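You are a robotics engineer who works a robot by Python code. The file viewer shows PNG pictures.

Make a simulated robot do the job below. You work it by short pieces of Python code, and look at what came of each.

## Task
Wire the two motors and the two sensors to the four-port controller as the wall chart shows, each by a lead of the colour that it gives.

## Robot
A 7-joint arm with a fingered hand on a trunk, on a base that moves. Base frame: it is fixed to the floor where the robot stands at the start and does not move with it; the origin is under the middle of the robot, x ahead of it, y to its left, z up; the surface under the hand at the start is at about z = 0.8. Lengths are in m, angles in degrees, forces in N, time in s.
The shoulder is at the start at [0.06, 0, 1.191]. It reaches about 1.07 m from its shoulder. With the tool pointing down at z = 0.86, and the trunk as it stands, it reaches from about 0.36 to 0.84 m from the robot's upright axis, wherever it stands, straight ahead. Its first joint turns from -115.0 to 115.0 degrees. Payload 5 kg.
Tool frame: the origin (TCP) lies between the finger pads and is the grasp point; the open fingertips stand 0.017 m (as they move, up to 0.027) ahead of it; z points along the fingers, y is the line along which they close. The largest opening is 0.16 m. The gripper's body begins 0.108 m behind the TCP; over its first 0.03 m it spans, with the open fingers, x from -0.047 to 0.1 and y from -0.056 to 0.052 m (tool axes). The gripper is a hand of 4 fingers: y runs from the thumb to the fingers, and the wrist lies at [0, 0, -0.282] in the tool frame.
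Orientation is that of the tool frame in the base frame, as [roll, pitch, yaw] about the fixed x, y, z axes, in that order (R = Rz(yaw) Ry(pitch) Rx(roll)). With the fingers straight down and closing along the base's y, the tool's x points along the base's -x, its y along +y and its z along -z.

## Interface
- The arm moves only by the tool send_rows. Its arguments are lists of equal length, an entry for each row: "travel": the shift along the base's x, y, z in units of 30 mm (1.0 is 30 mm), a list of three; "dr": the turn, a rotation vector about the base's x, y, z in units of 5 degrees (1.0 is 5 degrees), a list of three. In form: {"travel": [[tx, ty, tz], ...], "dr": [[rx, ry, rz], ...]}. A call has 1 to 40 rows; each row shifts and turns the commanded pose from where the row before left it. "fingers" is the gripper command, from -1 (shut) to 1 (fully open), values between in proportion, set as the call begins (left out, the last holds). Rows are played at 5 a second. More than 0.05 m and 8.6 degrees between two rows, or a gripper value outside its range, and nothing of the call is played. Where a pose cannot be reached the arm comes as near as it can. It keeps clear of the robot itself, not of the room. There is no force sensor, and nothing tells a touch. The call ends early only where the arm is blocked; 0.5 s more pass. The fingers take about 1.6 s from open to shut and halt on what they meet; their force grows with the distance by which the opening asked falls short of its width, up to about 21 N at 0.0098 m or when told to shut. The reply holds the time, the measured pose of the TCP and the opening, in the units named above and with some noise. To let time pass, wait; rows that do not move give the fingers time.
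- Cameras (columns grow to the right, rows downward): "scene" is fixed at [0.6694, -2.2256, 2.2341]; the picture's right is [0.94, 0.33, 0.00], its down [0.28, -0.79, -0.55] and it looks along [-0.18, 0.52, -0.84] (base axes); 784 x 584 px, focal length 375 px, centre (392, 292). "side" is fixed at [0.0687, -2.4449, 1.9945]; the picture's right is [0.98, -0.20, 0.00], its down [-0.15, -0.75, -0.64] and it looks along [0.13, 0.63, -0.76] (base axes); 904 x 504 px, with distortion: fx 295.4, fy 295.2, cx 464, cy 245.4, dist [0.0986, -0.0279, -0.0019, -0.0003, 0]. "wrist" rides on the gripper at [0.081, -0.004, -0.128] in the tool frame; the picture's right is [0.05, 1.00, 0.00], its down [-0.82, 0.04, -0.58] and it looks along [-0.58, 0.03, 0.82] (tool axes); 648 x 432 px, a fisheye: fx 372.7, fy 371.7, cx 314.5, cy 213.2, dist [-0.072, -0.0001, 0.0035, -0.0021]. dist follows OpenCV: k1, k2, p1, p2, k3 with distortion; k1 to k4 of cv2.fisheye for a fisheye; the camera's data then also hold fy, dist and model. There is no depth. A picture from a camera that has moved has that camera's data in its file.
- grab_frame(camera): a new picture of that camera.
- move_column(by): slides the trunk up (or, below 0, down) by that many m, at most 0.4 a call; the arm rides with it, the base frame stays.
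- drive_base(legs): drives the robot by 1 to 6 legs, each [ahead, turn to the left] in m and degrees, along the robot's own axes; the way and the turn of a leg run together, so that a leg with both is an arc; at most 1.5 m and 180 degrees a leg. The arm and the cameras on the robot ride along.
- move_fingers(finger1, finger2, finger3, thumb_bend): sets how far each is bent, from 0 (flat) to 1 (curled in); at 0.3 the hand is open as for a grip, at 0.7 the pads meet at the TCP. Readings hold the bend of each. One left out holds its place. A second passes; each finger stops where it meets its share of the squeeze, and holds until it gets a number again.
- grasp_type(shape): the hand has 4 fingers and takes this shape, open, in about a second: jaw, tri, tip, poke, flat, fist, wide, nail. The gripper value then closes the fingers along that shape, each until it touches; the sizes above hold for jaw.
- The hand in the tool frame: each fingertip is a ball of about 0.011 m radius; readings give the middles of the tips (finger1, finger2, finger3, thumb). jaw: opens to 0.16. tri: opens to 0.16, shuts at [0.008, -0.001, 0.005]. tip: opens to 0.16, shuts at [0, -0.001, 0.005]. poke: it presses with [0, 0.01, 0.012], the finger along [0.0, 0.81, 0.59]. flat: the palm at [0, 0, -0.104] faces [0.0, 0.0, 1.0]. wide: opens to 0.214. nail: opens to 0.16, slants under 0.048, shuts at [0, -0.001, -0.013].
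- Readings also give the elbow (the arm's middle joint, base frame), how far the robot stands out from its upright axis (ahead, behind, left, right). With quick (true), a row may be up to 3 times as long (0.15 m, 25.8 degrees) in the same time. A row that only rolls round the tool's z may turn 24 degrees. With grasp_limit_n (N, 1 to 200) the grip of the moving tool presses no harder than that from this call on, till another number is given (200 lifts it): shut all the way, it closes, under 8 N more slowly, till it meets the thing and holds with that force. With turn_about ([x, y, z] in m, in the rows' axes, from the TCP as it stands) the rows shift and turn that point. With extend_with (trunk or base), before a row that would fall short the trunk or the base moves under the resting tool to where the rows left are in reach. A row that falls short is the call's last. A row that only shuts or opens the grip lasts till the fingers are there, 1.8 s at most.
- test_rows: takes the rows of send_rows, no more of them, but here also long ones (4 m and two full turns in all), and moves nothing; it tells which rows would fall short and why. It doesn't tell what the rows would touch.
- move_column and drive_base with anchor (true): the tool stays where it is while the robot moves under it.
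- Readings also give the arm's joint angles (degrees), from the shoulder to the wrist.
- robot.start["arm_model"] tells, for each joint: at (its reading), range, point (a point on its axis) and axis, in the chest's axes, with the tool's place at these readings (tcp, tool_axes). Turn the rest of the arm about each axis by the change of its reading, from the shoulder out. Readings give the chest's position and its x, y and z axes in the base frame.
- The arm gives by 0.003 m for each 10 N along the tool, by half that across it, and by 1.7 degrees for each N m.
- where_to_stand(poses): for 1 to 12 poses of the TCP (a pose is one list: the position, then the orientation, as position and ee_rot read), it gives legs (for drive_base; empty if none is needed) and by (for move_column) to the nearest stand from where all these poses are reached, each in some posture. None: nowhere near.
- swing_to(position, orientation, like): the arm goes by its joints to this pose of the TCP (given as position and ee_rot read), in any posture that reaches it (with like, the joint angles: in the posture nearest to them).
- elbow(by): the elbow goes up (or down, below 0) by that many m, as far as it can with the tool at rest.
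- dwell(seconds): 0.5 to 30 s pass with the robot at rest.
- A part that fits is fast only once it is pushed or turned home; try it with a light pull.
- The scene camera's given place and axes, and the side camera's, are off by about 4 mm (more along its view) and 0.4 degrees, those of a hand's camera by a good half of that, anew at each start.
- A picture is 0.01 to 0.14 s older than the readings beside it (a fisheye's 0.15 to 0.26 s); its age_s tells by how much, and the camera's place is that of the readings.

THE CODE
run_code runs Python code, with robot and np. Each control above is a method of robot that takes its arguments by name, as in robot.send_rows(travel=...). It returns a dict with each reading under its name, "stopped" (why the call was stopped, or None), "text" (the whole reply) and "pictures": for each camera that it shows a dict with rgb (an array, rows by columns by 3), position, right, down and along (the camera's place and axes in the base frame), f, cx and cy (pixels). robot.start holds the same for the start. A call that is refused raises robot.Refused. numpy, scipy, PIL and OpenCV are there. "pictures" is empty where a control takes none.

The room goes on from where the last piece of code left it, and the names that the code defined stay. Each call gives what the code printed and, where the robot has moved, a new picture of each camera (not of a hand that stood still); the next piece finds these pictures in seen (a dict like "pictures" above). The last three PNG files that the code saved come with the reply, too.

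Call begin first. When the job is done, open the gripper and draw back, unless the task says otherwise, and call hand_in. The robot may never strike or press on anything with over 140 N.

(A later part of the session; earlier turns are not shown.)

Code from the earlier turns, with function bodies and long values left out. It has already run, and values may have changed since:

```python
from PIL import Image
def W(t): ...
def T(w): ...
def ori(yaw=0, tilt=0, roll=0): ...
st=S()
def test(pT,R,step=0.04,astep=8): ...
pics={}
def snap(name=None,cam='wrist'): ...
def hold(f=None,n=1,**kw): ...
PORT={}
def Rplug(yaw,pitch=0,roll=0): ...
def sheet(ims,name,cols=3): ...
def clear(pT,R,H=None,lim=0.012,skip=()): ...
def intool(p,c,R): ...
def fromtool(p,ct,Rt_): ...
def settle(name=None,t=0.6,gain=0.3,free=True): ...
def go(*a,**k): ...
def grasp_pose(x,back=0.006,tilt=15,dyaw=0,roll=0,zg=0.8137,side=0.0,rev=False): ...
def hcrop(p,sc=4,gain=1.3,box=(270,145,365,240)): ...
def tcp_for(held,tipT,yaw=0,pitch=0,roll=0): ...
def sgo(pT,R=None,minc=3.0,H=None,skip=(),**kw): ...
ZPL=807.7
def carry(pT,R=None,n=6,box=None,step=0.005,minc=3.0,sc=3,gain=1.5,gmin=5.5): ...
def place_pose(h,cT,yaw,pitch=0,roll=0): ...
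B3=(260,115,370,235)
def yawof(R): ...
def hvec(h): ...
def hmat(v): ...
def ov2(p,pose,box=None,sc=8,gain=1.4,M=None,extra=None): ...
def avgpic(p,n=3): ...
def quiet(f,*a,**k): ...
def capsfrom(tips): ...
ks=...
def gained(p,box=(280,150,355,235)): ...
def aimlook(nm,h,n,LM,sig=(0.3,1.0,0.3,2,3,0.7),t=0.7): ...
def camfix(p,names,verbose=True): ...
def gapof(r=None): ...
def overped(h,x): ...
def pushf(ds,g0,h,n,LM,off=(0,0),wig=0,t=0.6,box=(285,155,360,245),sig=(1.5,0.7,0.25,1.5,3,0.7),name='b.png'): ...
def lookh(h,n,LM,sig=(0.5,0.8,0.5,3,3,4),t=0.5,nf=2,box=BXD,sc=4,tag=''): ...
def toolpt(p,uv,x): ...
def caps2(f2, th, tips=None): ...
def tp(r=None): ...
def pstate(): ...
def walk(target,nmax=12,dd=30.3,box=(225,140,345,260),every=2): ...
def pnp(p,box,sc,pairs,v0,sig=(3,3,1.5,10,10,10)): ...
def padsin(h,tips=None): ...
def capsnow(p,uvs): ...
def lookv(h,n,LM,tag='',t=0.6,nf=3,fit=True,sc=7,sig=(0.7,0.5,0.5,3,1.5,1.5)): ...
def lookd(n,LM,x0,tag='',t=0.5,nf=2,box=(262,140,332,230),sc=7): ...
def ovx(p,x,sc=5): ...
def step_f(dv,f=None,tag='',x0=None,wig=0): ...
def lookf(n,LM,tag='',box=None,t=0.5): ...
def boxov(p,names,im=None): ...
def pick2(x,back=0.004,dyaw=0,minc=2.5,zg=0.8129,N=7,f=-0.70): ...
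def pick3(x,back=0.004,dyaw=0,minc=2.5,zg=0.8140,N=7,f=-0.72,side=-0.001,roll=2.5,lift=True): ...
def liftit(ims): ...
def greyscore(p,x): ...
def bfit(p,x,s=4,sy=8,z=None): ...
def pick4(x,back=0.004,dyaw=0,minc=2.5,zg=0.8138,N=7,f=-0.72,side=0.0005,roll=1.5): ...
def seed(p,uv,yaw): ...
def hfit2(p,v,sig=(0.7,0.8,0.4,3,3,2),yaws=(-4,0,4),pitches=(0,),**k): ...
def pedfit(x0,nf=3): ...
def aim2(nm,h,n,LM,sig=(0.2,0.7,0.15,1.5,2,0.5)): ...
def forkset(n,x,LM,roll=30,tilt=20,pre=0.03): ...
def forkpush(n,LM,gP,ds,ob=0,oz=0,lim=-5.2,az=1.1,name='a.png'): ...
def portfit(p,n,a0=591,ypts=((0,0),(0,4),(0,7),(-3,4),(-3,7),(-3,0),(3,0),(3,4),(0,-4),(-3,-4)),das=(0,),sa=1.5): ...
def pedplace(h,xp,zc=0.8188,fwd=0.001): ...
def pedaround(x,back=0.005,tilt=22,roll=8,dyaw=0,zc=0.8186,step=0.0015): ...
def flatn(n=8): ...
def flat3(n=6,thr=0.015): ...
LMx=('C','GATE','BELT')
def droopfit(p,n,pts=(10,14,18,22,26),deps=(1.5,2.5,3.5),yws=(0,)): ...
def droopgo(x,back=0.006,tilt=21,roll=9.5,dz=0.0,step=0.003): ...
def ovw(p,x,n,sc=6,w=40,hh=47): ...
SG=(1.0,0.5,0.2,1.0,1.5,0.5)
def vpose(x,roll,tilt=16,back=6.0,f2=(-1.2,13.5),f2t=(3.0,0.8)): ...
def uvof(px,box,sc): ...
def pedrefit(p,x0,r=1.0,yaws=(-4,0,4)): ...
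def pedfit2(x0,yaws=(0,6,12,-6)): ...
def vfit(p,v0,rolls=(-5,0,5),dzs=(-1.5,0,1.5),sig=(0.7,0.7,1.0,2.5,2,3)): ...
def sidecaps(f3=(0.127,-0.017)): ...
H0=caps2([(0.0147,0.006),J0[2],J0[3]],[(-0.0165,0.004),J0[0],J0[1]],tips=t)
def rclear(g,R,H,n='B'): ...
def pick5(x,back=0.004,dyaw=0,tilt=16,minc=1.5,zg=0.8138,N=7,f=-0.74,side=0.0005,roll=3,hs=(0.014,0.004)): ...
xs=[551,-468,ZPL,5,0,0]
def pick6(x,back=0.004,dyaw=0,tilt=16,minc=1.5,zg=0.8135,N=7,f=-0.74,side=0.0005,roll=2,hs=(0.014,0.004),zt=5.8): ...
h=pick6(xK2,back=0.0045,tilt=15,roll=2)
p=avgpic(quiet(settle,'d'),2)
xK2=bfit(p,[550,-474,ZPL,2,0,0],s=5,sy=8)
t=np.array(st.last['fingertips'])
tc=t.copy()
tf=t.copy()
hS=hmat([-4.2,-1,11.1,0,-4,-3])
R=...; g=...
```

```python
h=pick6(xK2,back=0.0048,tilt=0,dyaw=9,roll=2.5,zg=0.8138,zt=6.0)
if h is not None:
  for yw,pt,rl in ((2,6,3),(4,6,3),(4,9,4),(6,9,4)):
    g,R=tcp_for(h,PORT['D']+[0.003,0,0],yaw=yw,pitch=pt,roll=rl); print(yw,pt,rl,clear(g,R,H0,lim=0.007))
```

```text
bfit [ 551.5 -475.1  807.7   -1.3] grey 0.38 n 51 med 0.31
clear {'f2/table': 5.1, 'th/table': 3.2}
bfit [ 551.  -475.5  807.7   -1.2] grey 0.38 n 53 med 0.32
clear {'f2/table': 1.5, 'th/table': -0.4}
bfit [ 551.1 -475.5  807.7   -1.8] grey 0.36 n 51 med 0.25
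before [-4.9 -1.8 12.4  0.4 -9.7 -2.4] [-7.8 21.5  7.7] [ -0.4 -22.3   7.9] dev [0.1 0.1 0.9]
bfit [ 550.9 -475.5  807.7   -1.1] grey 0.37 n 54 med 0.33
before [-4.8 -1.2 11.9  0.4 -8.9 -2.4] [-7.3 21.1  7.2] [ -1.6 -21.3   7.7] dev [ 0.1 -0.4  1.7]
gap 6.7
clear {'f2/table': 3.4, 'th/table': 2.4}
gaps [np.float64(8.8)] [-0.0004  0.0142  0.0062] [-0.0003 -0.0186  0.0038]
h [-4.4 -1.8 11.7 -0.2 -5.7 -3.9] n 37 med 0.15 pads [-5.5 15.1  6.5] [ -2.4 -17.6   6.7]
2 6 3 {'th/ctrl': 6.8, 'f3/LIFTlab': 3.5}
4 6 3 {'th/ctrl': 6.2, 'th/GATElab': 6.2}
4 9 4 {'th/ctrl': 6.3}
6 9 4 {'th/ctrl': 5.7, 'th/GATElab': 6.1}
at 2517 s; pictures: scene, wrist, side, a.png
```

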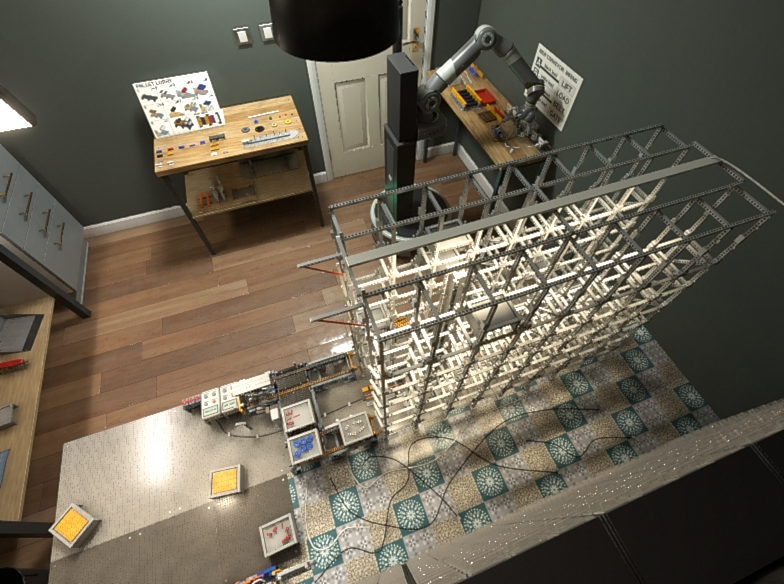

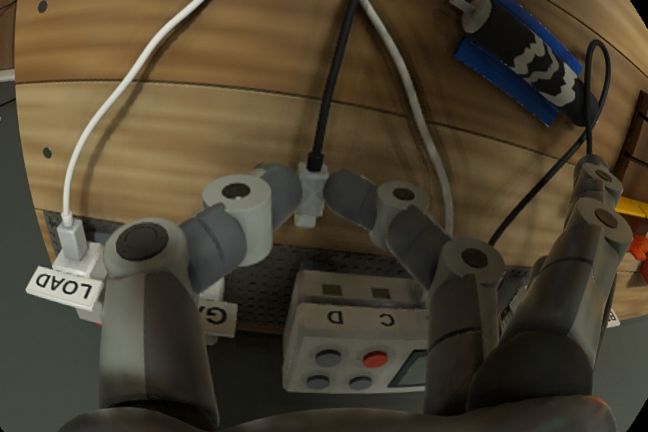

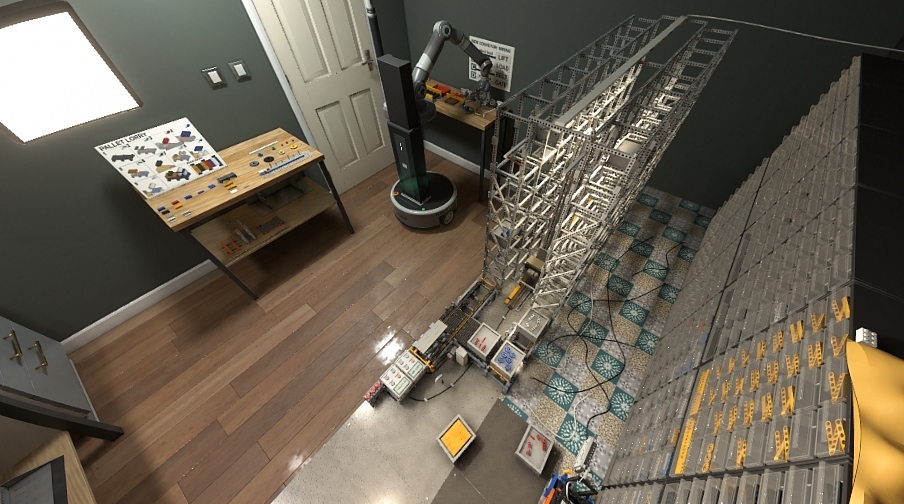

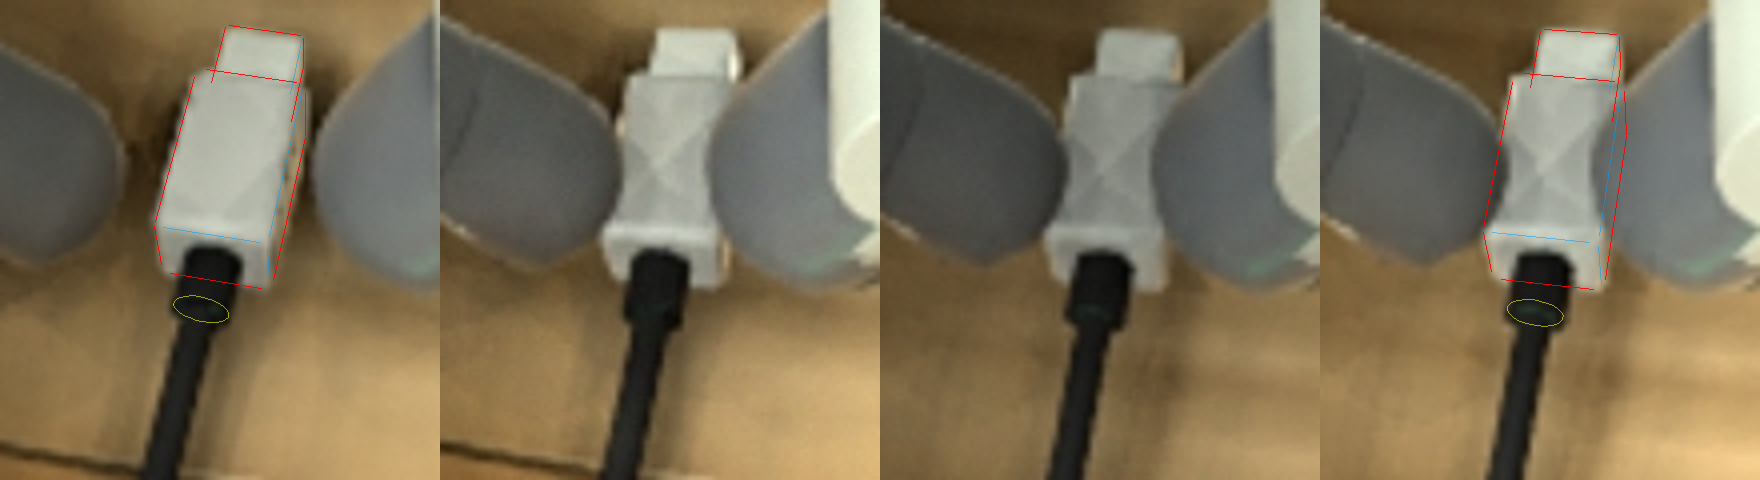

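```python
import inspect
p=avgpic(quiet(settle,'n0',gain=0),2); print(T(st.p),yawof(st.R),gapof(),st.last['bend'],np.round(hvec(h),1))
hh=hfit2(p,hvec(h),yaws=(-3,0,3),pitches=(0,))
q=gained(p); ov2(q,fromtool(p,*hh),box=B3,sc=6,gain=1.0).save('a.png')
Image.fromarray(q['rgb'].astype(np.uint8)).resize((1296,864)).save('b.png')
```

```text
[ 0.5459759  -0.47501691  0.84183733] 7.793341193811747 8.8 [0.01, 0.69, 0.01, 0.67] [-4.4 -1.8 11.7 -0.2 -5.7 -3.9]
h [-4.2 -1.8 11.6 -0.3 -5.8 -4.8] n 34 med 0.14 pads [-5.5 15.   6.6] [ -2.3 -17.7   6.3]
at 2517 s; pictures: scene, wrist, side, a.png, b.png
```

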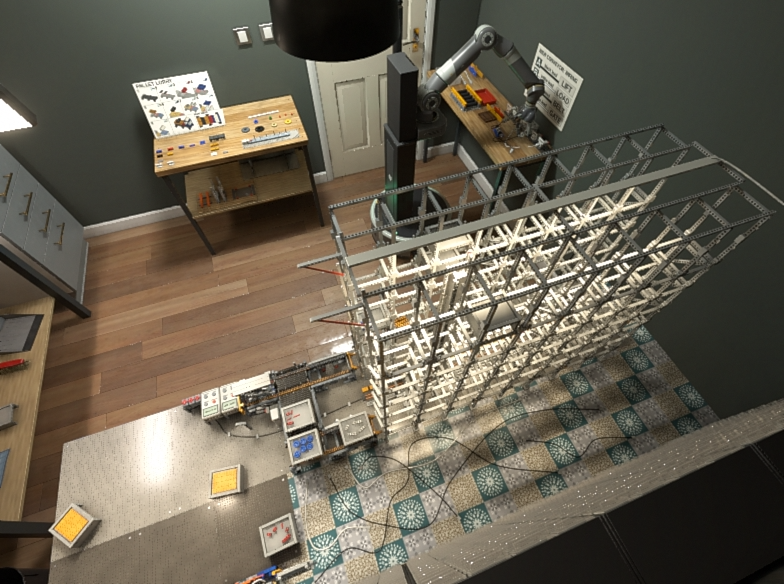

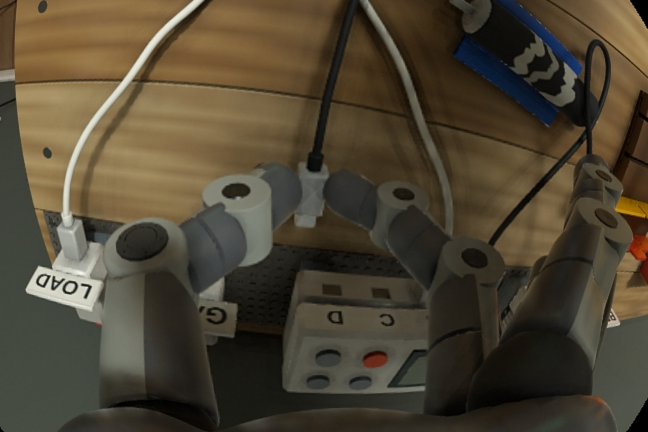

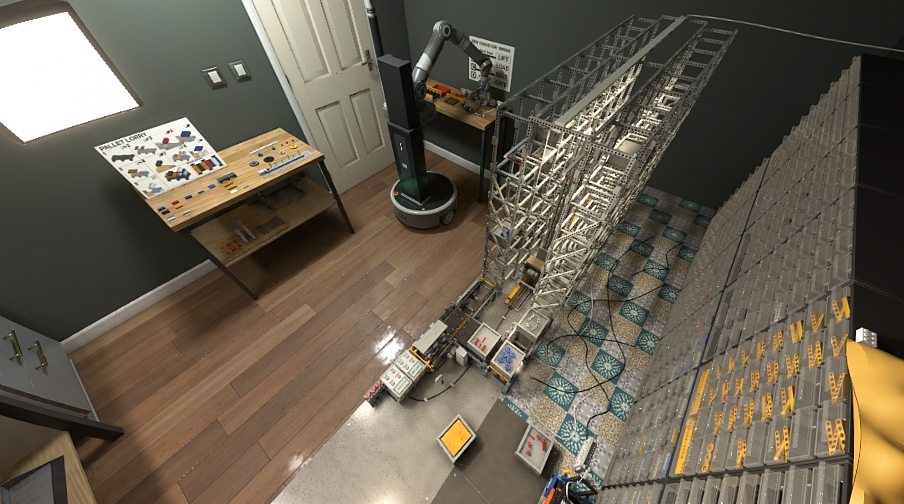

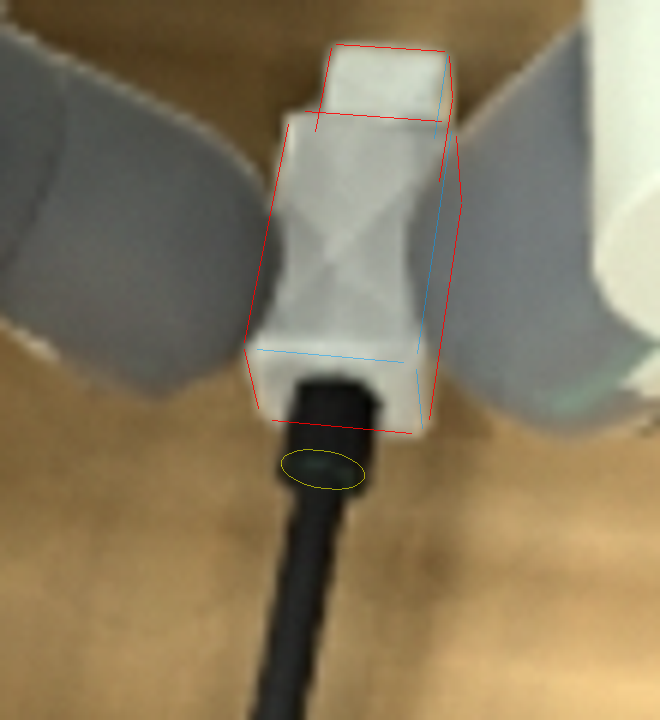

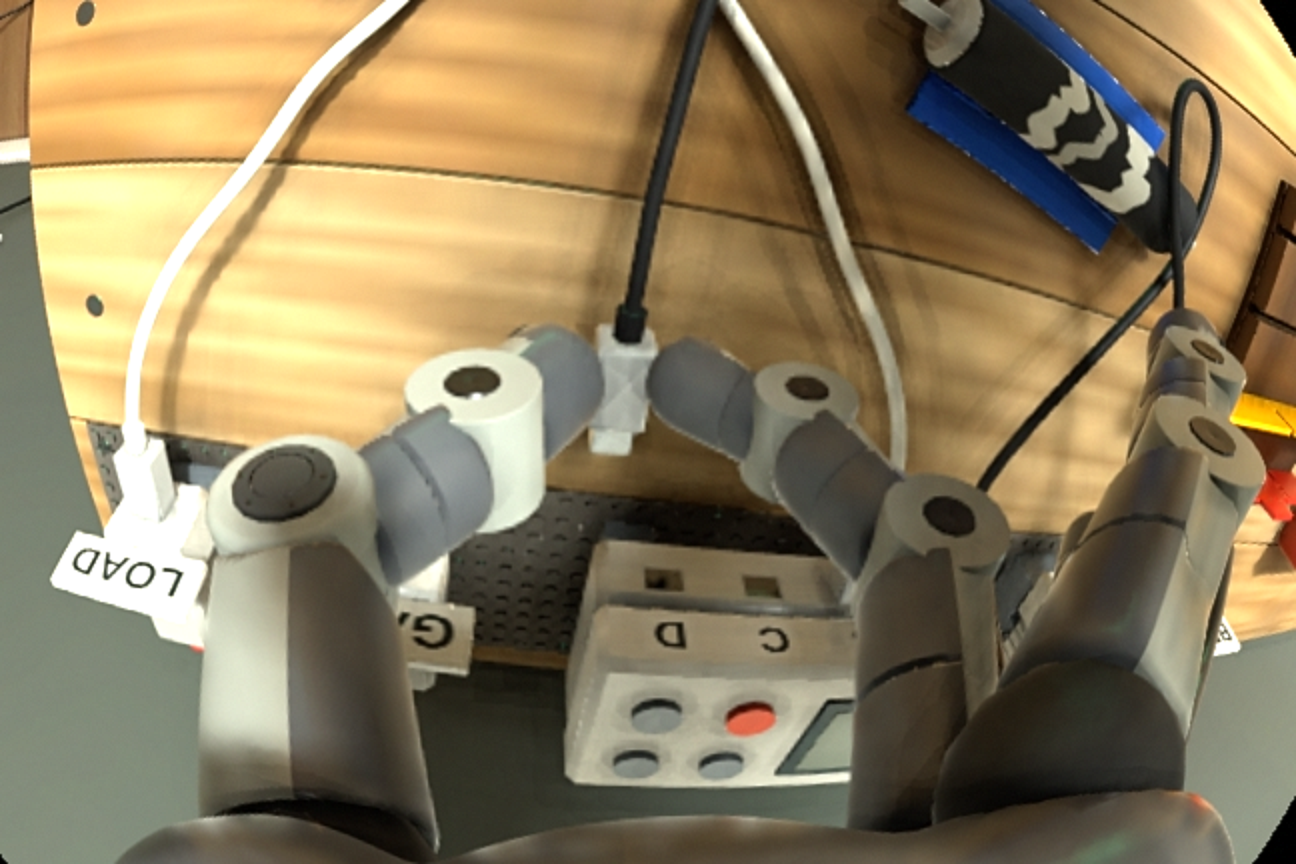

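```python
h=hh; print(LMx)
YPR=dict(yaw=4,pitch=8,roll=4)
for d in (-0.012,0.0,0.003):
    g,R=tcp_for(h,PORT['D']+[d,0,0],**YPR); print(d,np.round(g,4),clear(g,R,H0,lim=0.006),clear(g,R,capsfrom(st.last['fingertips']),lim=0.006))
g,R=tcp_for(h,PORT['D']+[-0.014,0,0.004],**YPR); print(test(g,R)[:80])
ims=carry(g,R,n=3,box=B3,gain=2.0,gmin=5,minc=2,step=0.003); assert carry.ok
p,h1,rel=aim2('l0',h,'D',LMx,sig=(0.3,1.0,0.2,2,3,0.7)); print(camfix.used)
sheet(ims+[aimlook.im.resize((330,396))],'a.png',4)
```

```text
('C', 'GATE', 'BELT')
-0.012 [ 0.5696 -0.4556  0.8452] {} {}
0.0 [ 0.5816 -0.4556  0.8452] {} {}
0.003 [ 0.5846 -0.4556  0.8452] {} {'th/ctrl': 4.7, 'th/GATElab': 4.5}
every row is in reach
fingertips at the last pose, as now bent (base frame): [[0
gaps [np.float64(8.8), np.float64(8.8), np.float64(8.8)] [-0.0004  0.0142  0.0062] [-0.0003 -0.0186  0.0038]
l0 true-cmd [0.59 0.52 0.41] h [-4.2 -2.  11.5 -0.2 -5.9 -5. ] tip [-13.38   0.26   4.55] ypr [3.8 8.3 3.6] port {'L': (-0.02, 135), 'R': (0.25, 181), 'T': (-0.03, 135)}
   rel [-13.38   0.15   4.58]
['C']
at 2522 s; pictures: scene, wrist, side, a.png
```

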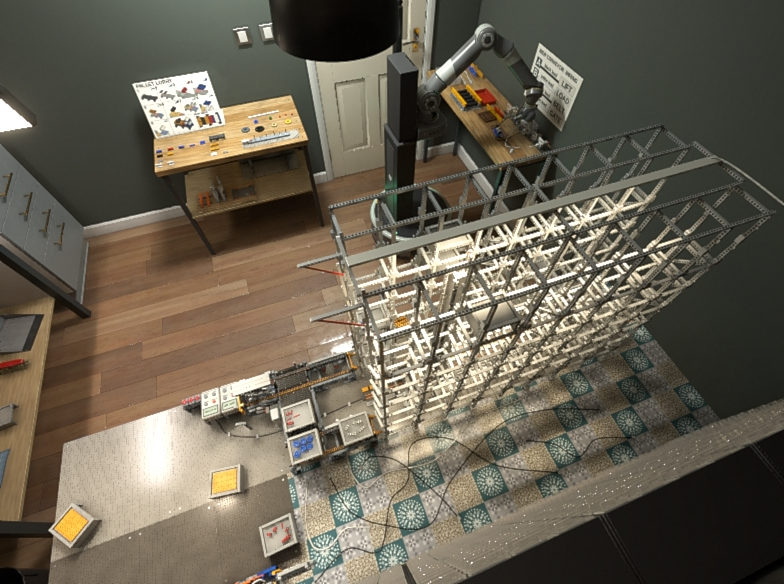

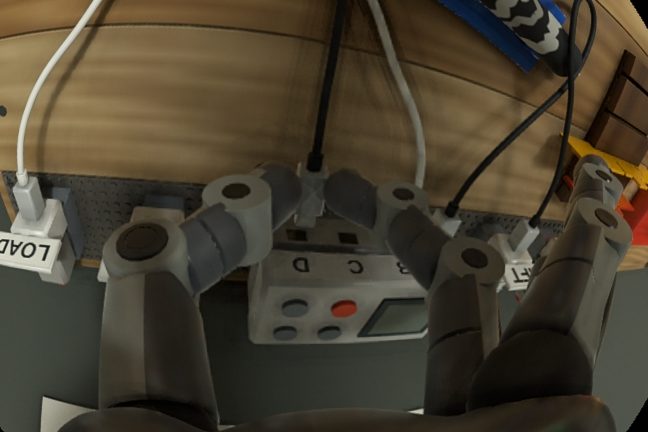

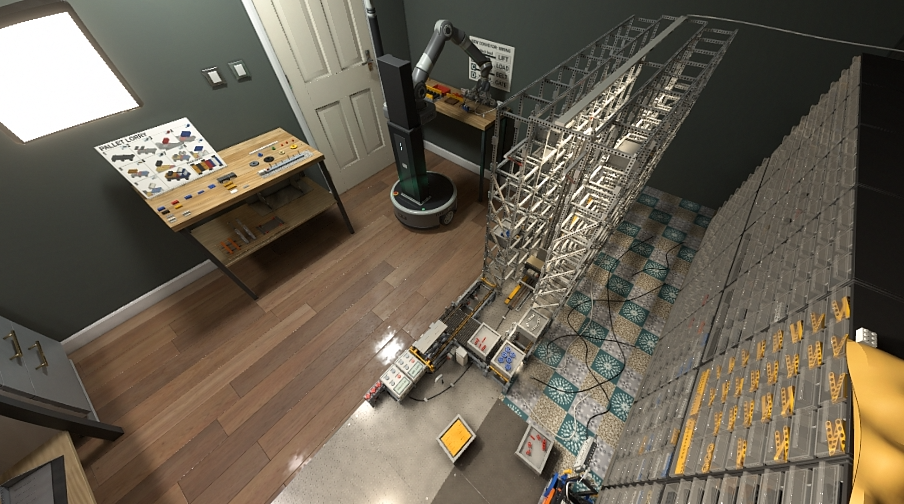

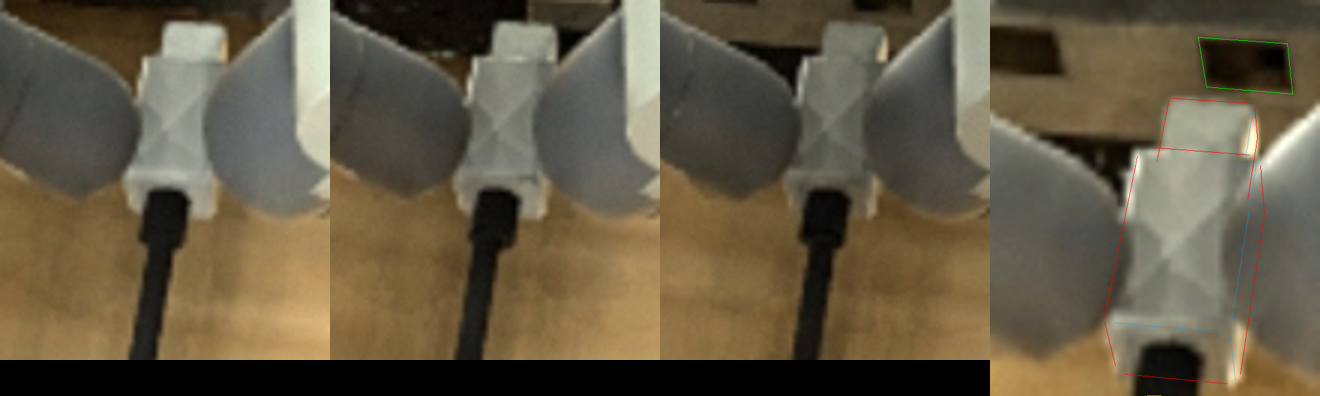

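```python
h=h1
go(T(st.p)+(np.array([-3,0,0.3])-rel)/1000,step=0.002)
p,h1,rel=aim2('l1',h,'D',LMx,sig=(0.3,0.7,0.2,2,2,0.7)); print(camfix.used); i1=aimlook.im
go(T(st.p)+(np.array([-1.2,0,0.2])-rel)/1000,step=0.001)
p,h1,rel=aim2('l2',h1,'D',LMx,sig=(0.3,0.7,0.2,2,2,0.7)); print(camfix.used)
sheet([i1,aimlook.im],'a.png',2)
```

```text
l1 true-cmd [-0.1  -0.08 -0.28] h [-4.2 -1.9 11.5 -0.3 -5.9 -5.1] tip [-3.74 -0.48 -0.41] ypr [3.8 8.2 3.7] port {'L': (-0.06, 155), 'R': (-0.05, 64), 'T': (-0.07, 86)}
   rel [-3.74 -0.42 -0.34]
['C']
l2 true-cmd [ 0.87 -0.78 -0.05] h [-4.1 -2.  11.4  0.7 -5.4 -5.3] tip [-0.41 -0.67  0.69] ypr [4.2 9.2 3.5] port {'L': (1.52, 9), 'R': (-1.47, 22), 'T': (0.38, 67)}
   rel [-0.41 -0.67  0.31]
['GATE']
at 2526 s; pictures: scene, wrist, side, a.png
```

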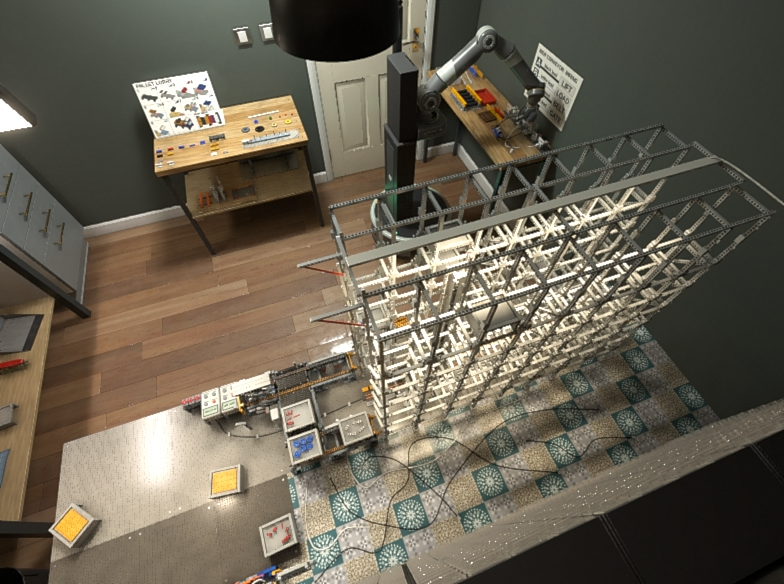

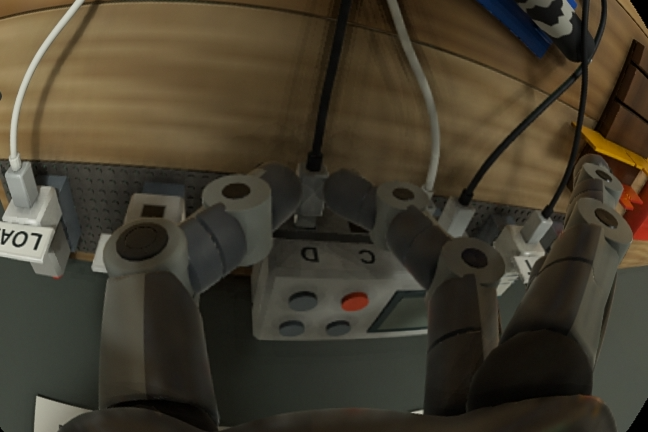

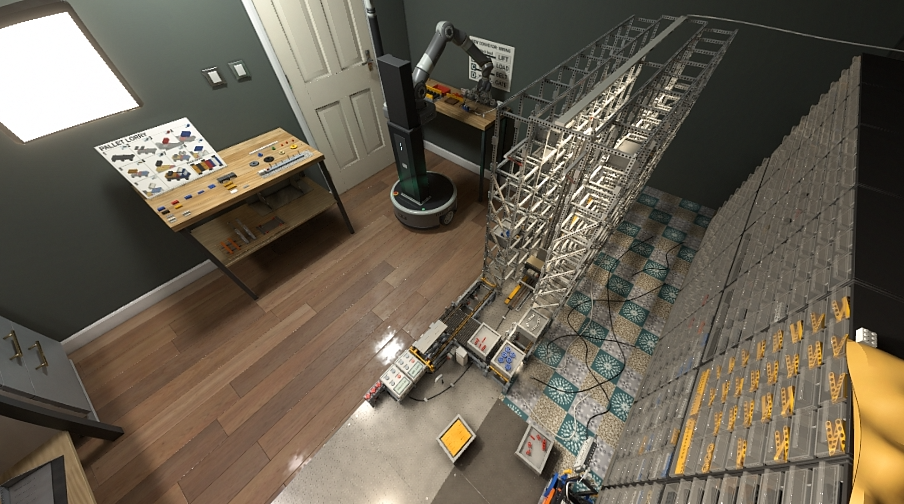

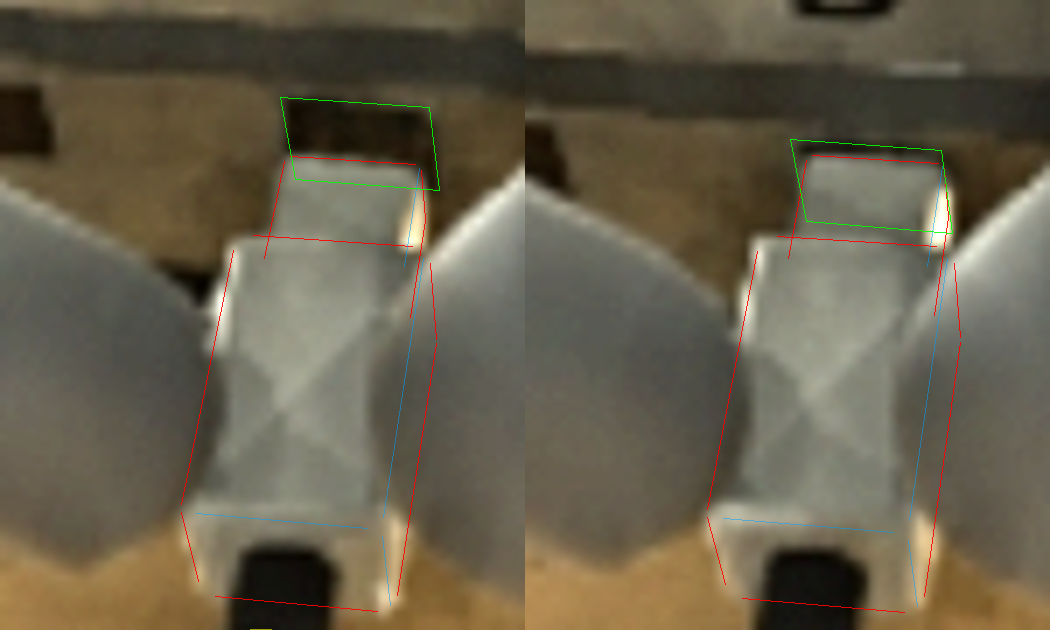

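```python
h=h1; g0=T(st.p).copy(); LMD=('C','GATE')
hh=pushf([1.3,2.3,3.2],g0,h,'D',LMD,off=(0.25,-0.1),wig=0,sig=SG,box=(280,160,355,250),name='a.png'); print(camfix.used)
```

```text
1.3 give [ 0.3 -0.7  0.2] tip(h) [ 0.3 -0.3  0.8] tip(fit) [ 0.1 -0.5  0.6] ypr [3.9 8.5 3.5] h [-3.7 -2.  11.4] gap 8.8
2.3 give [-0.4 -0.4  0.5] tip(h) [ 0.7 -0.1  1.1] tip(fit) [ 0.3 -0.4  0.8] ypr [3.4 8.4 3.6] h [-3.6 -2.  11.4] gap 8.8
3.2 give [ 0.1 -0.7  0.8] tip(h) [ 2.  -0.4  1.4] tip(fit) [ 1.  -0.6  1.1] ypr [5.2 8.9 3.3] h [-3.  -2.3 11.4] gap 7.7
['GATE']
at 2529 s; pictures: scene, wrist, side, a.png
```

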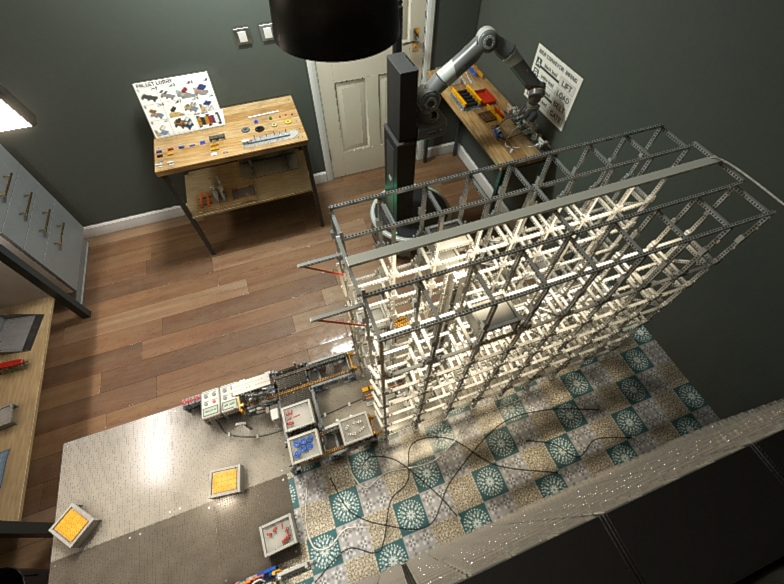

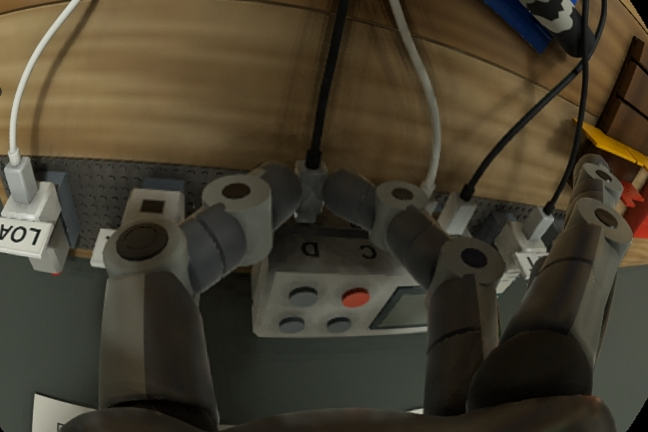

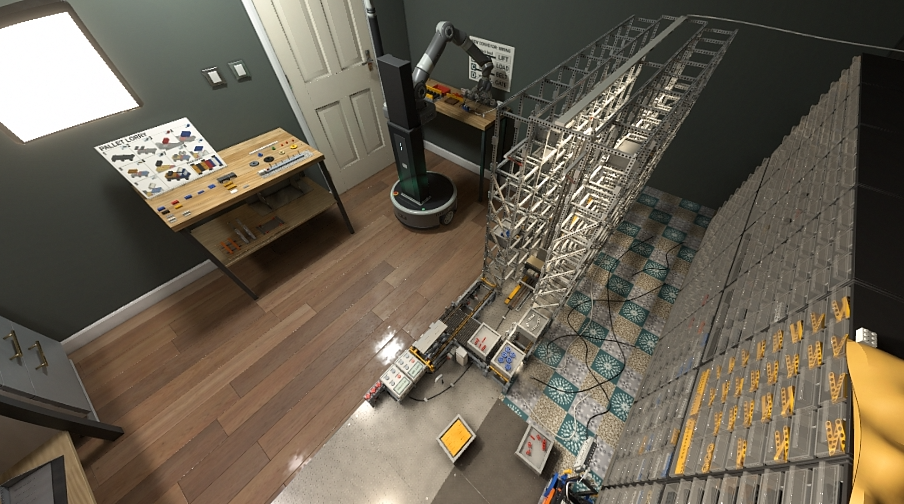

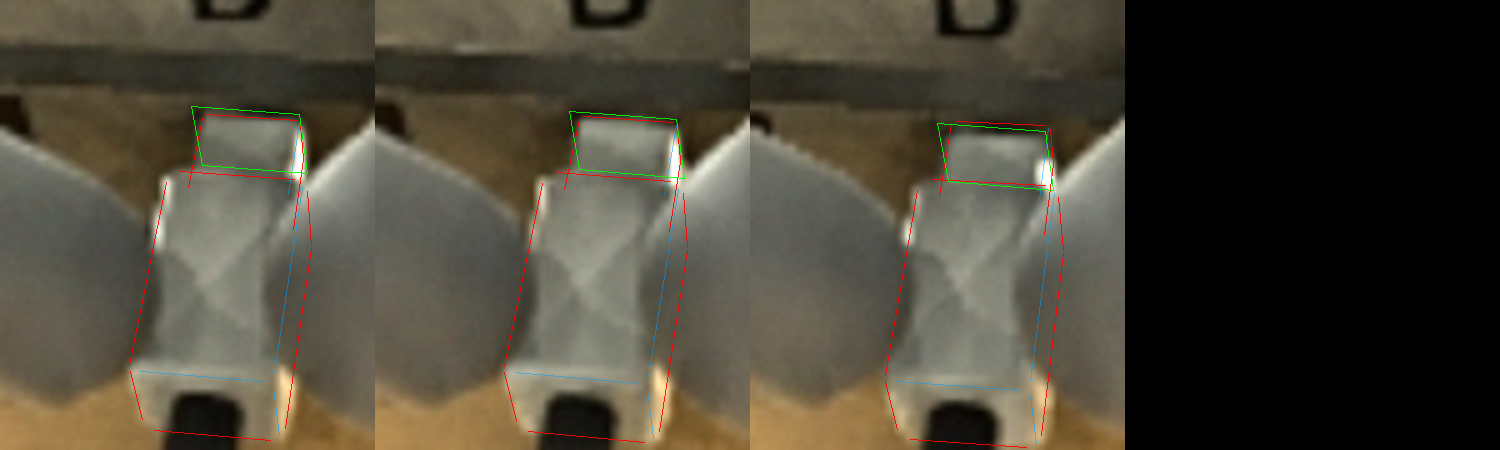

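```python
h=hh
go(g0+np.array([1.2,0.25,-0.1])/1000,step=0.001)
p,h1,rel=aim2('l3',h,'D',LMD,sig=(0.7,0.7,0.3,2.5,2,1.0)); i1=aimlook.im; print(gapof(),padsin(h1))
go(g0+np.array([1.2,0.8,-0.9])/1000,step=0.001)
p,h1,rel=aim2('l4',h1,'D',LMD,sig=(0.7,0.7,0.3,2.5,2,1.0)); print(gapof(),padsin(h1))
sheet([i1,aimlook.im],'a.png',2)
```

```text
l3 true-cmd [ 1.36 -0.53 -0.25] h [-3.3 -2.6 11.4  1.2 -4.3 -6. ] tip [ 0.59 -0.56  0.49] ypr [5.2 9.9 2.7] port {'L': (1.4, 23), 'R': (0.7, 113), 'T': (0.73, 10)}
   rel [ 0.59 -0.56  0.49]
7.7 [array([-3.9, 14.8,  7. ]), array([ -1.6, -16.9,   5.9])]
l4 true-cmd [ 0.5  -1.14  0.26] h [-3.4 -2.5 11.3  3.3 -3.5 -6.5] tip [-0.32 -0.4   1.01] ypr [ 5.7 12.   2.2] port {'L': (1.44, 13), 'R': (-1.25, 28), 'T': (0.44, 23)}
   rel [-0.32 -0.4   0.57]
7.7 [array([-3.7, 14.7,  7.1]), array([ -1.7, -17. ,   5.7])]
at 2532 s; pictures: scene, wrist, side, a.png
```

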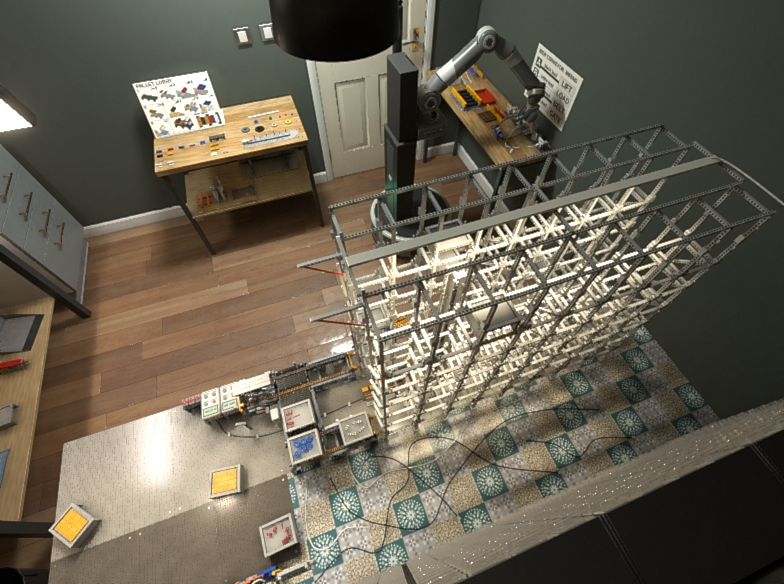

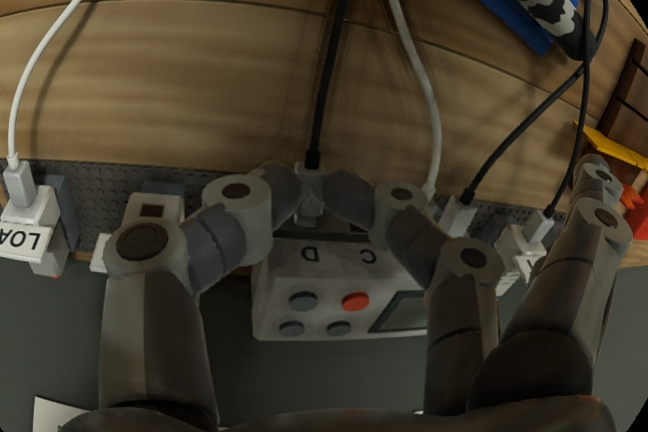

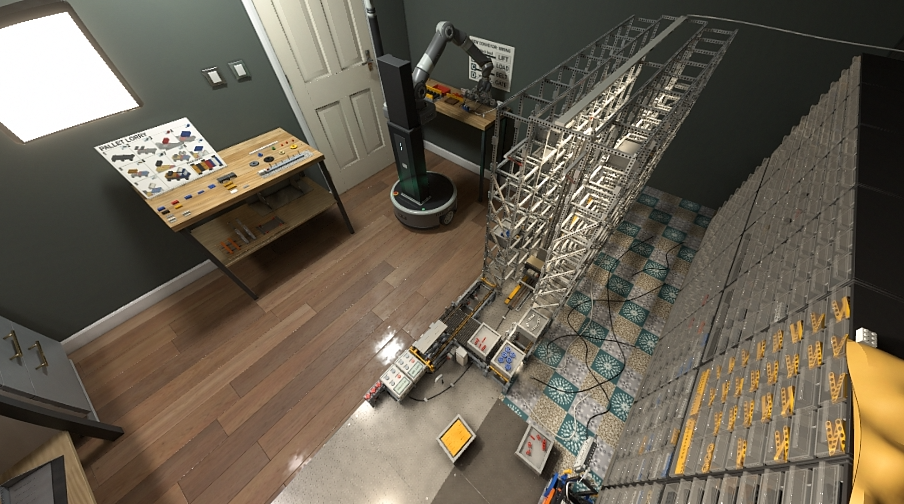

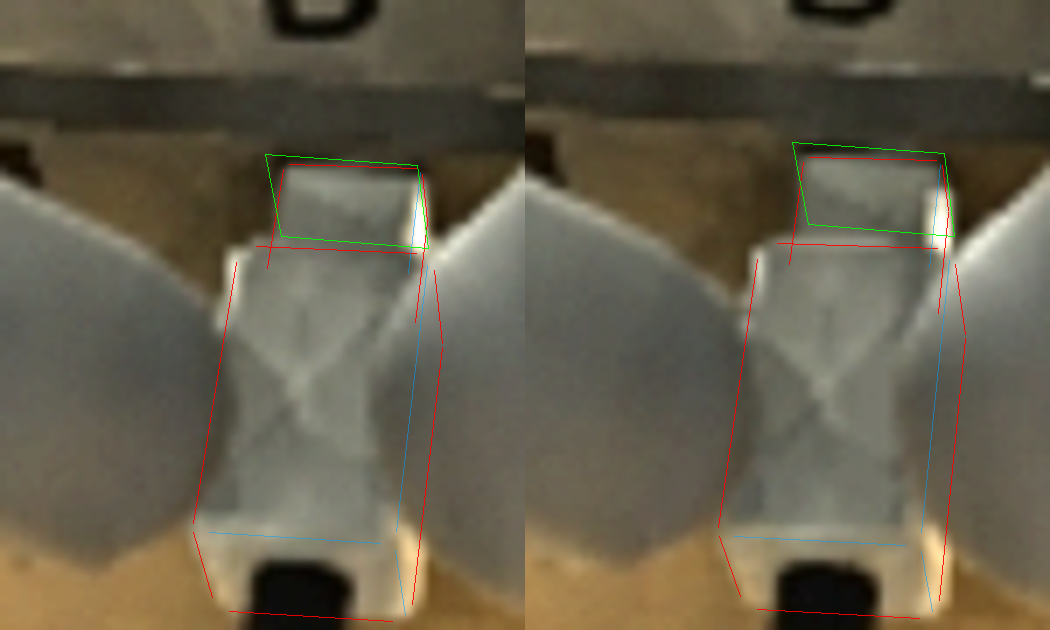

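```python
go(g0+np.array([-3.0,0.8,-0.6])/1000,step=0.001)
p,h1,rel=aim2('l5',h1,'D',LMD,sig=(0.7,0.7,0.4,3,2,1.0)); print(gapof(),padsin(h1),camfix.used); aimlook.im.save('a.png')
Hn=capsfrom(st.last['fingertips'])
for yw in (0,2,4):
  for pt in (2,4,6,8):
    for rl in (0,2):
        g,R=tcp_for(h1,PORT['D']+[0.003,0,0],yaw=yw,pitch=pt,roll=rl); print(yw,pt,rl,clear(g,R,H0,lim=0.003),clear(g,R,Hn,lim=0.003))
```

```text
l5 true-cmd [ 1.18 -0.44 -0.22] h [-3.1 -3.1 11.4  0.9 -2.4 -6.5] tip [-3.97  0.12 -0.12] ypr [7.2 9.9 1.8] port {'L': (-1.14, 141), 'R': (-1.49, 123), 'T': (-0.78, 102)}
   rel [-3.97  1.44  0.66]
-4.2 [array([-3.1,  8.1,  9.7]), array([ -2.2, -11.5,   6.9])] []
0 2 0 {'f3/LIFTlab': -5.4} {'f3/LIFTlab': -4.3}
0 2 2 {'f3/LIFTlab': -1.2} {'f3/LIFTlab': -0.8}
0 4 0 {'f3/LIFTlab': -5.4} {'f3/LIFTlab': -4.3}
0 4 2 {'f3/LIFTlab': -1.2} {'f3/LIFTlab': -0.8}
0 6 0 {'f3/LIFTlab': -5.4} {'f3/LIFTlab': -4.3}
0 6 2 {'f3/LIFTlab': -1.2} {'f3/LIFTlab': -0.8}
0 8 0 {'f3/LIFTlab': -5.4} {'f3/LIFTlab': -4.3}
0 8 2 {'f3/LIFTlab': -1.2} {'f3/LIFTlab': -0.8}
2 2 0 {'f3/LIFTlab': -5.3} {'f3/LIFTlab': -4.2}
2 2 2 {'f3/LIFTlab': -1.1} {'f3/LIFTlab': -0.8}
2 4 0 {'f3/LIFTlab': -5.0} {'f3/LIFTlab': -3.9}
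2 4 2 {'f3/LIFTlab': -0.8} {'f3/LIFTlab': -0.5}
2 6 0 {'f3/LIFTlab': -4.3} {'f3/LIFTlab': -3.4}
2 6 2 {'f3/LIFTlab': -0.3} {'f3/LIFTlab': -0.1}
2 8 0 {'f3/LIFTlab': -3.4} {'f3/LIFTlab': -2.7}
2 8 2 {'f3/LIFTlab': 0.3} {'f3/LIFTlab': 0.5}
4 2 0 {'f3/LIFTlab': -3.4} {'f3/LIFTlab': -2.6, 'th/GATElab': 2.8}
4 2 2 {'f3/LIFTlab': 0.2} {'f3/LIFTlab': 0.4, 'th/GATElab': 1.9}
4 4 0 {'f3/LIFTlab': -2.3} {'f3/LIFTlab': -1.7}
4 4 2 {'f3/LIFTlab': 1.0} {'f3/LIFTlab': 1.2}
4 6 0 {'f3/LIFTlab': -1.2} {'f3/LIFTlab': -0.7}
4 6 2 {'f3/LIFTlab': 2.0} {'f3/LIFTlab': 2.2}
4 8 0 {'f3/LIFTlab': 0.0} {'f3/LIFTlab': 0.5}
4 8 2 {} {}
at 2534 s; pictures: scene, wrist, side, a.png
```

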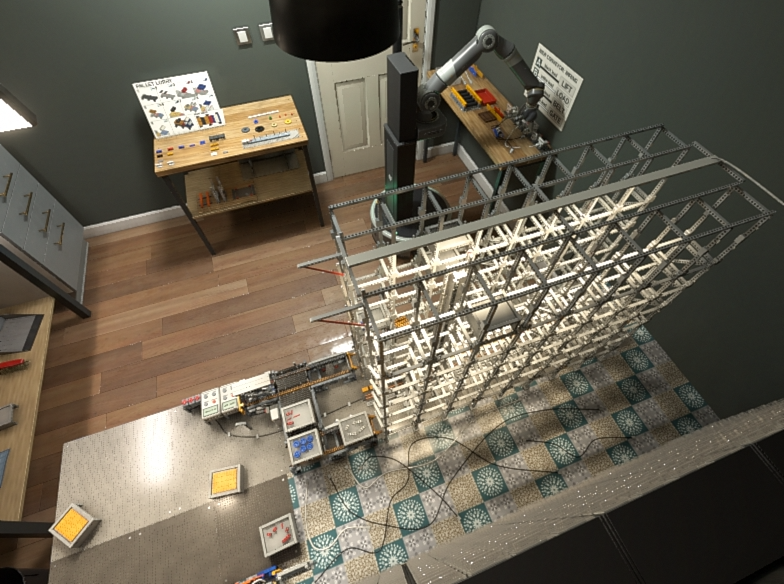

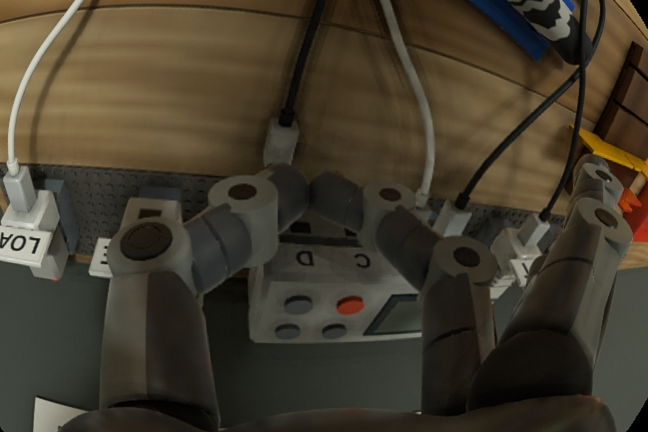

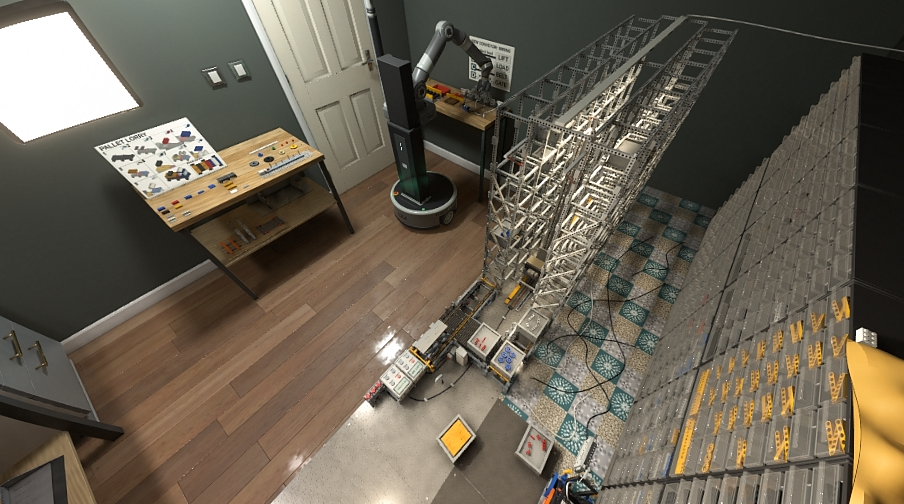

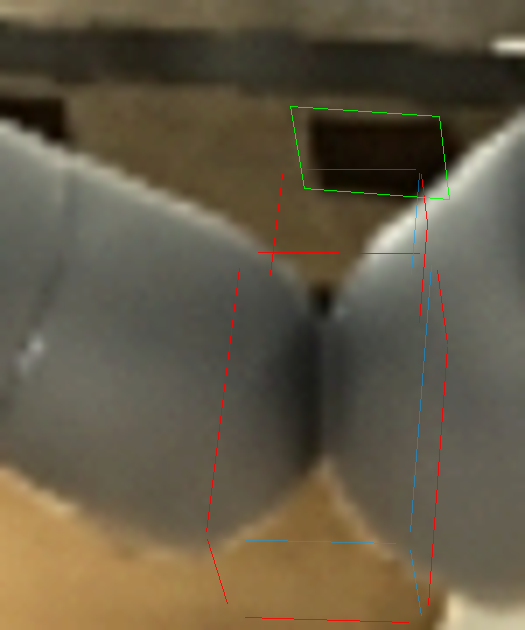

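```python
ks=[k for k in pics if k.startswith('n')]; print(ks,[np.round(T(pics[k]['tcp']),4) for k in ks])
ims=[hcrop(gained(pics[k]),3,1.0,(200,100,430,300)) for k in ['n1','n2','n3','n4','n5','n6','n7'] if k in pics]
for k in ['n1','n2','n3','n4','n5','n6','n7']:
    if k in pics: print(k,np.round(pics[k]['tips'][[1,3]]*1000,1).tolist(),yawof(pics[k]['Rt']),np.round(T(pics[k]['Rt'][:,2]),2))
sheet(ims,'a.png',3)
```

```text
Traceback (most recent call last):
  File "code407", line 1, in <module>
    ks=[k for k in pics if k.startswith('n')]; print(ks,[np.round(T(pics[k]['tcp']),4) for k in ks])
                                                                    ~~~~~~~^^^^^^^
KeyError: 'tcp'
at 2534 s; pictures: none, as the robot has not moved
```

```python
ks=[k for k in pics if k.startswith('n') and 'tcp' in pics[k] and 'tips' in pics[k]]
ims=[]
for k in ks:
    p=pics[k]; print(k,np.round(T(p['tcp']),4),np.round(p['tips'][[1,3]]*1000,1).tolist(),round(yawof(p['Rt']),1),np.round(T(p['Rt'][:,2]),2))
    if p['tips'][1][2]<0: ims.append(hcrop(gained(p),3,1.0,(200,100,430,300)))
sheet(ims,'a.png',2)
```

```text
n0 [ 0.546  -0.475   0.8417] [[-0.4, 14.2, 6.2], [-0.3, -18.6, 3.8]] 7.9 [-0.01  0.04 -1.  ]
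n1 [ 0.4305 -0.555   0.8248] [[-0.4, 25.2, 6.5], [0.0, -27.4, 4.7]] -80.1 [-0. -0. -1.]
n2 [ 0.4565 -0.5503  0.8252] [[-0.4, 25.2, 6.5], [0.1, -28.2, 4.2]] -80.1 [-0. -0. -1.]
n3 [ 0.451  -0.5517  0.8562] [[-0.4, 25.2, 6.5], [0.1, -27.8, 5.3]] -80.1 [-0. -0. -1.]
n4 [ 0.5218 -0.5927  0.8163] [[0.1, 13.9, -11.5], [-0.1, -18.4, -14.2]] 29.8 [-0.01  0.02 -1.  ]
n5 [ 0.5339 -0.5738  0.8165] [[0.1, 13.9, -11.5], [-0.1, -18.4, -14.2]] 0.7 [-0.    0.02 -1.  ]
n6 [ 0.5334 -0.5738  0.8021] [[0.1, 13.9, -11.5], [-0.1, -18.4, -14.2]] 0.7 [-0.    0.02 -1.  ]
n7 [ 0.5337 -0.574   0.8021] [[-0.5, 21.8, -11.0], [-0.1, -24.4, -13.8]] 0.7 [-0.    0.02 -1.  ]
now [ 0.5838 -0.4532  0.8398] [[0.4, 11.4, 3.8], [0.5, -14.7, 3.3]] 1.1 [ 0.33  0.14 -0.93]
at 2534 s; pictures: a.png
```

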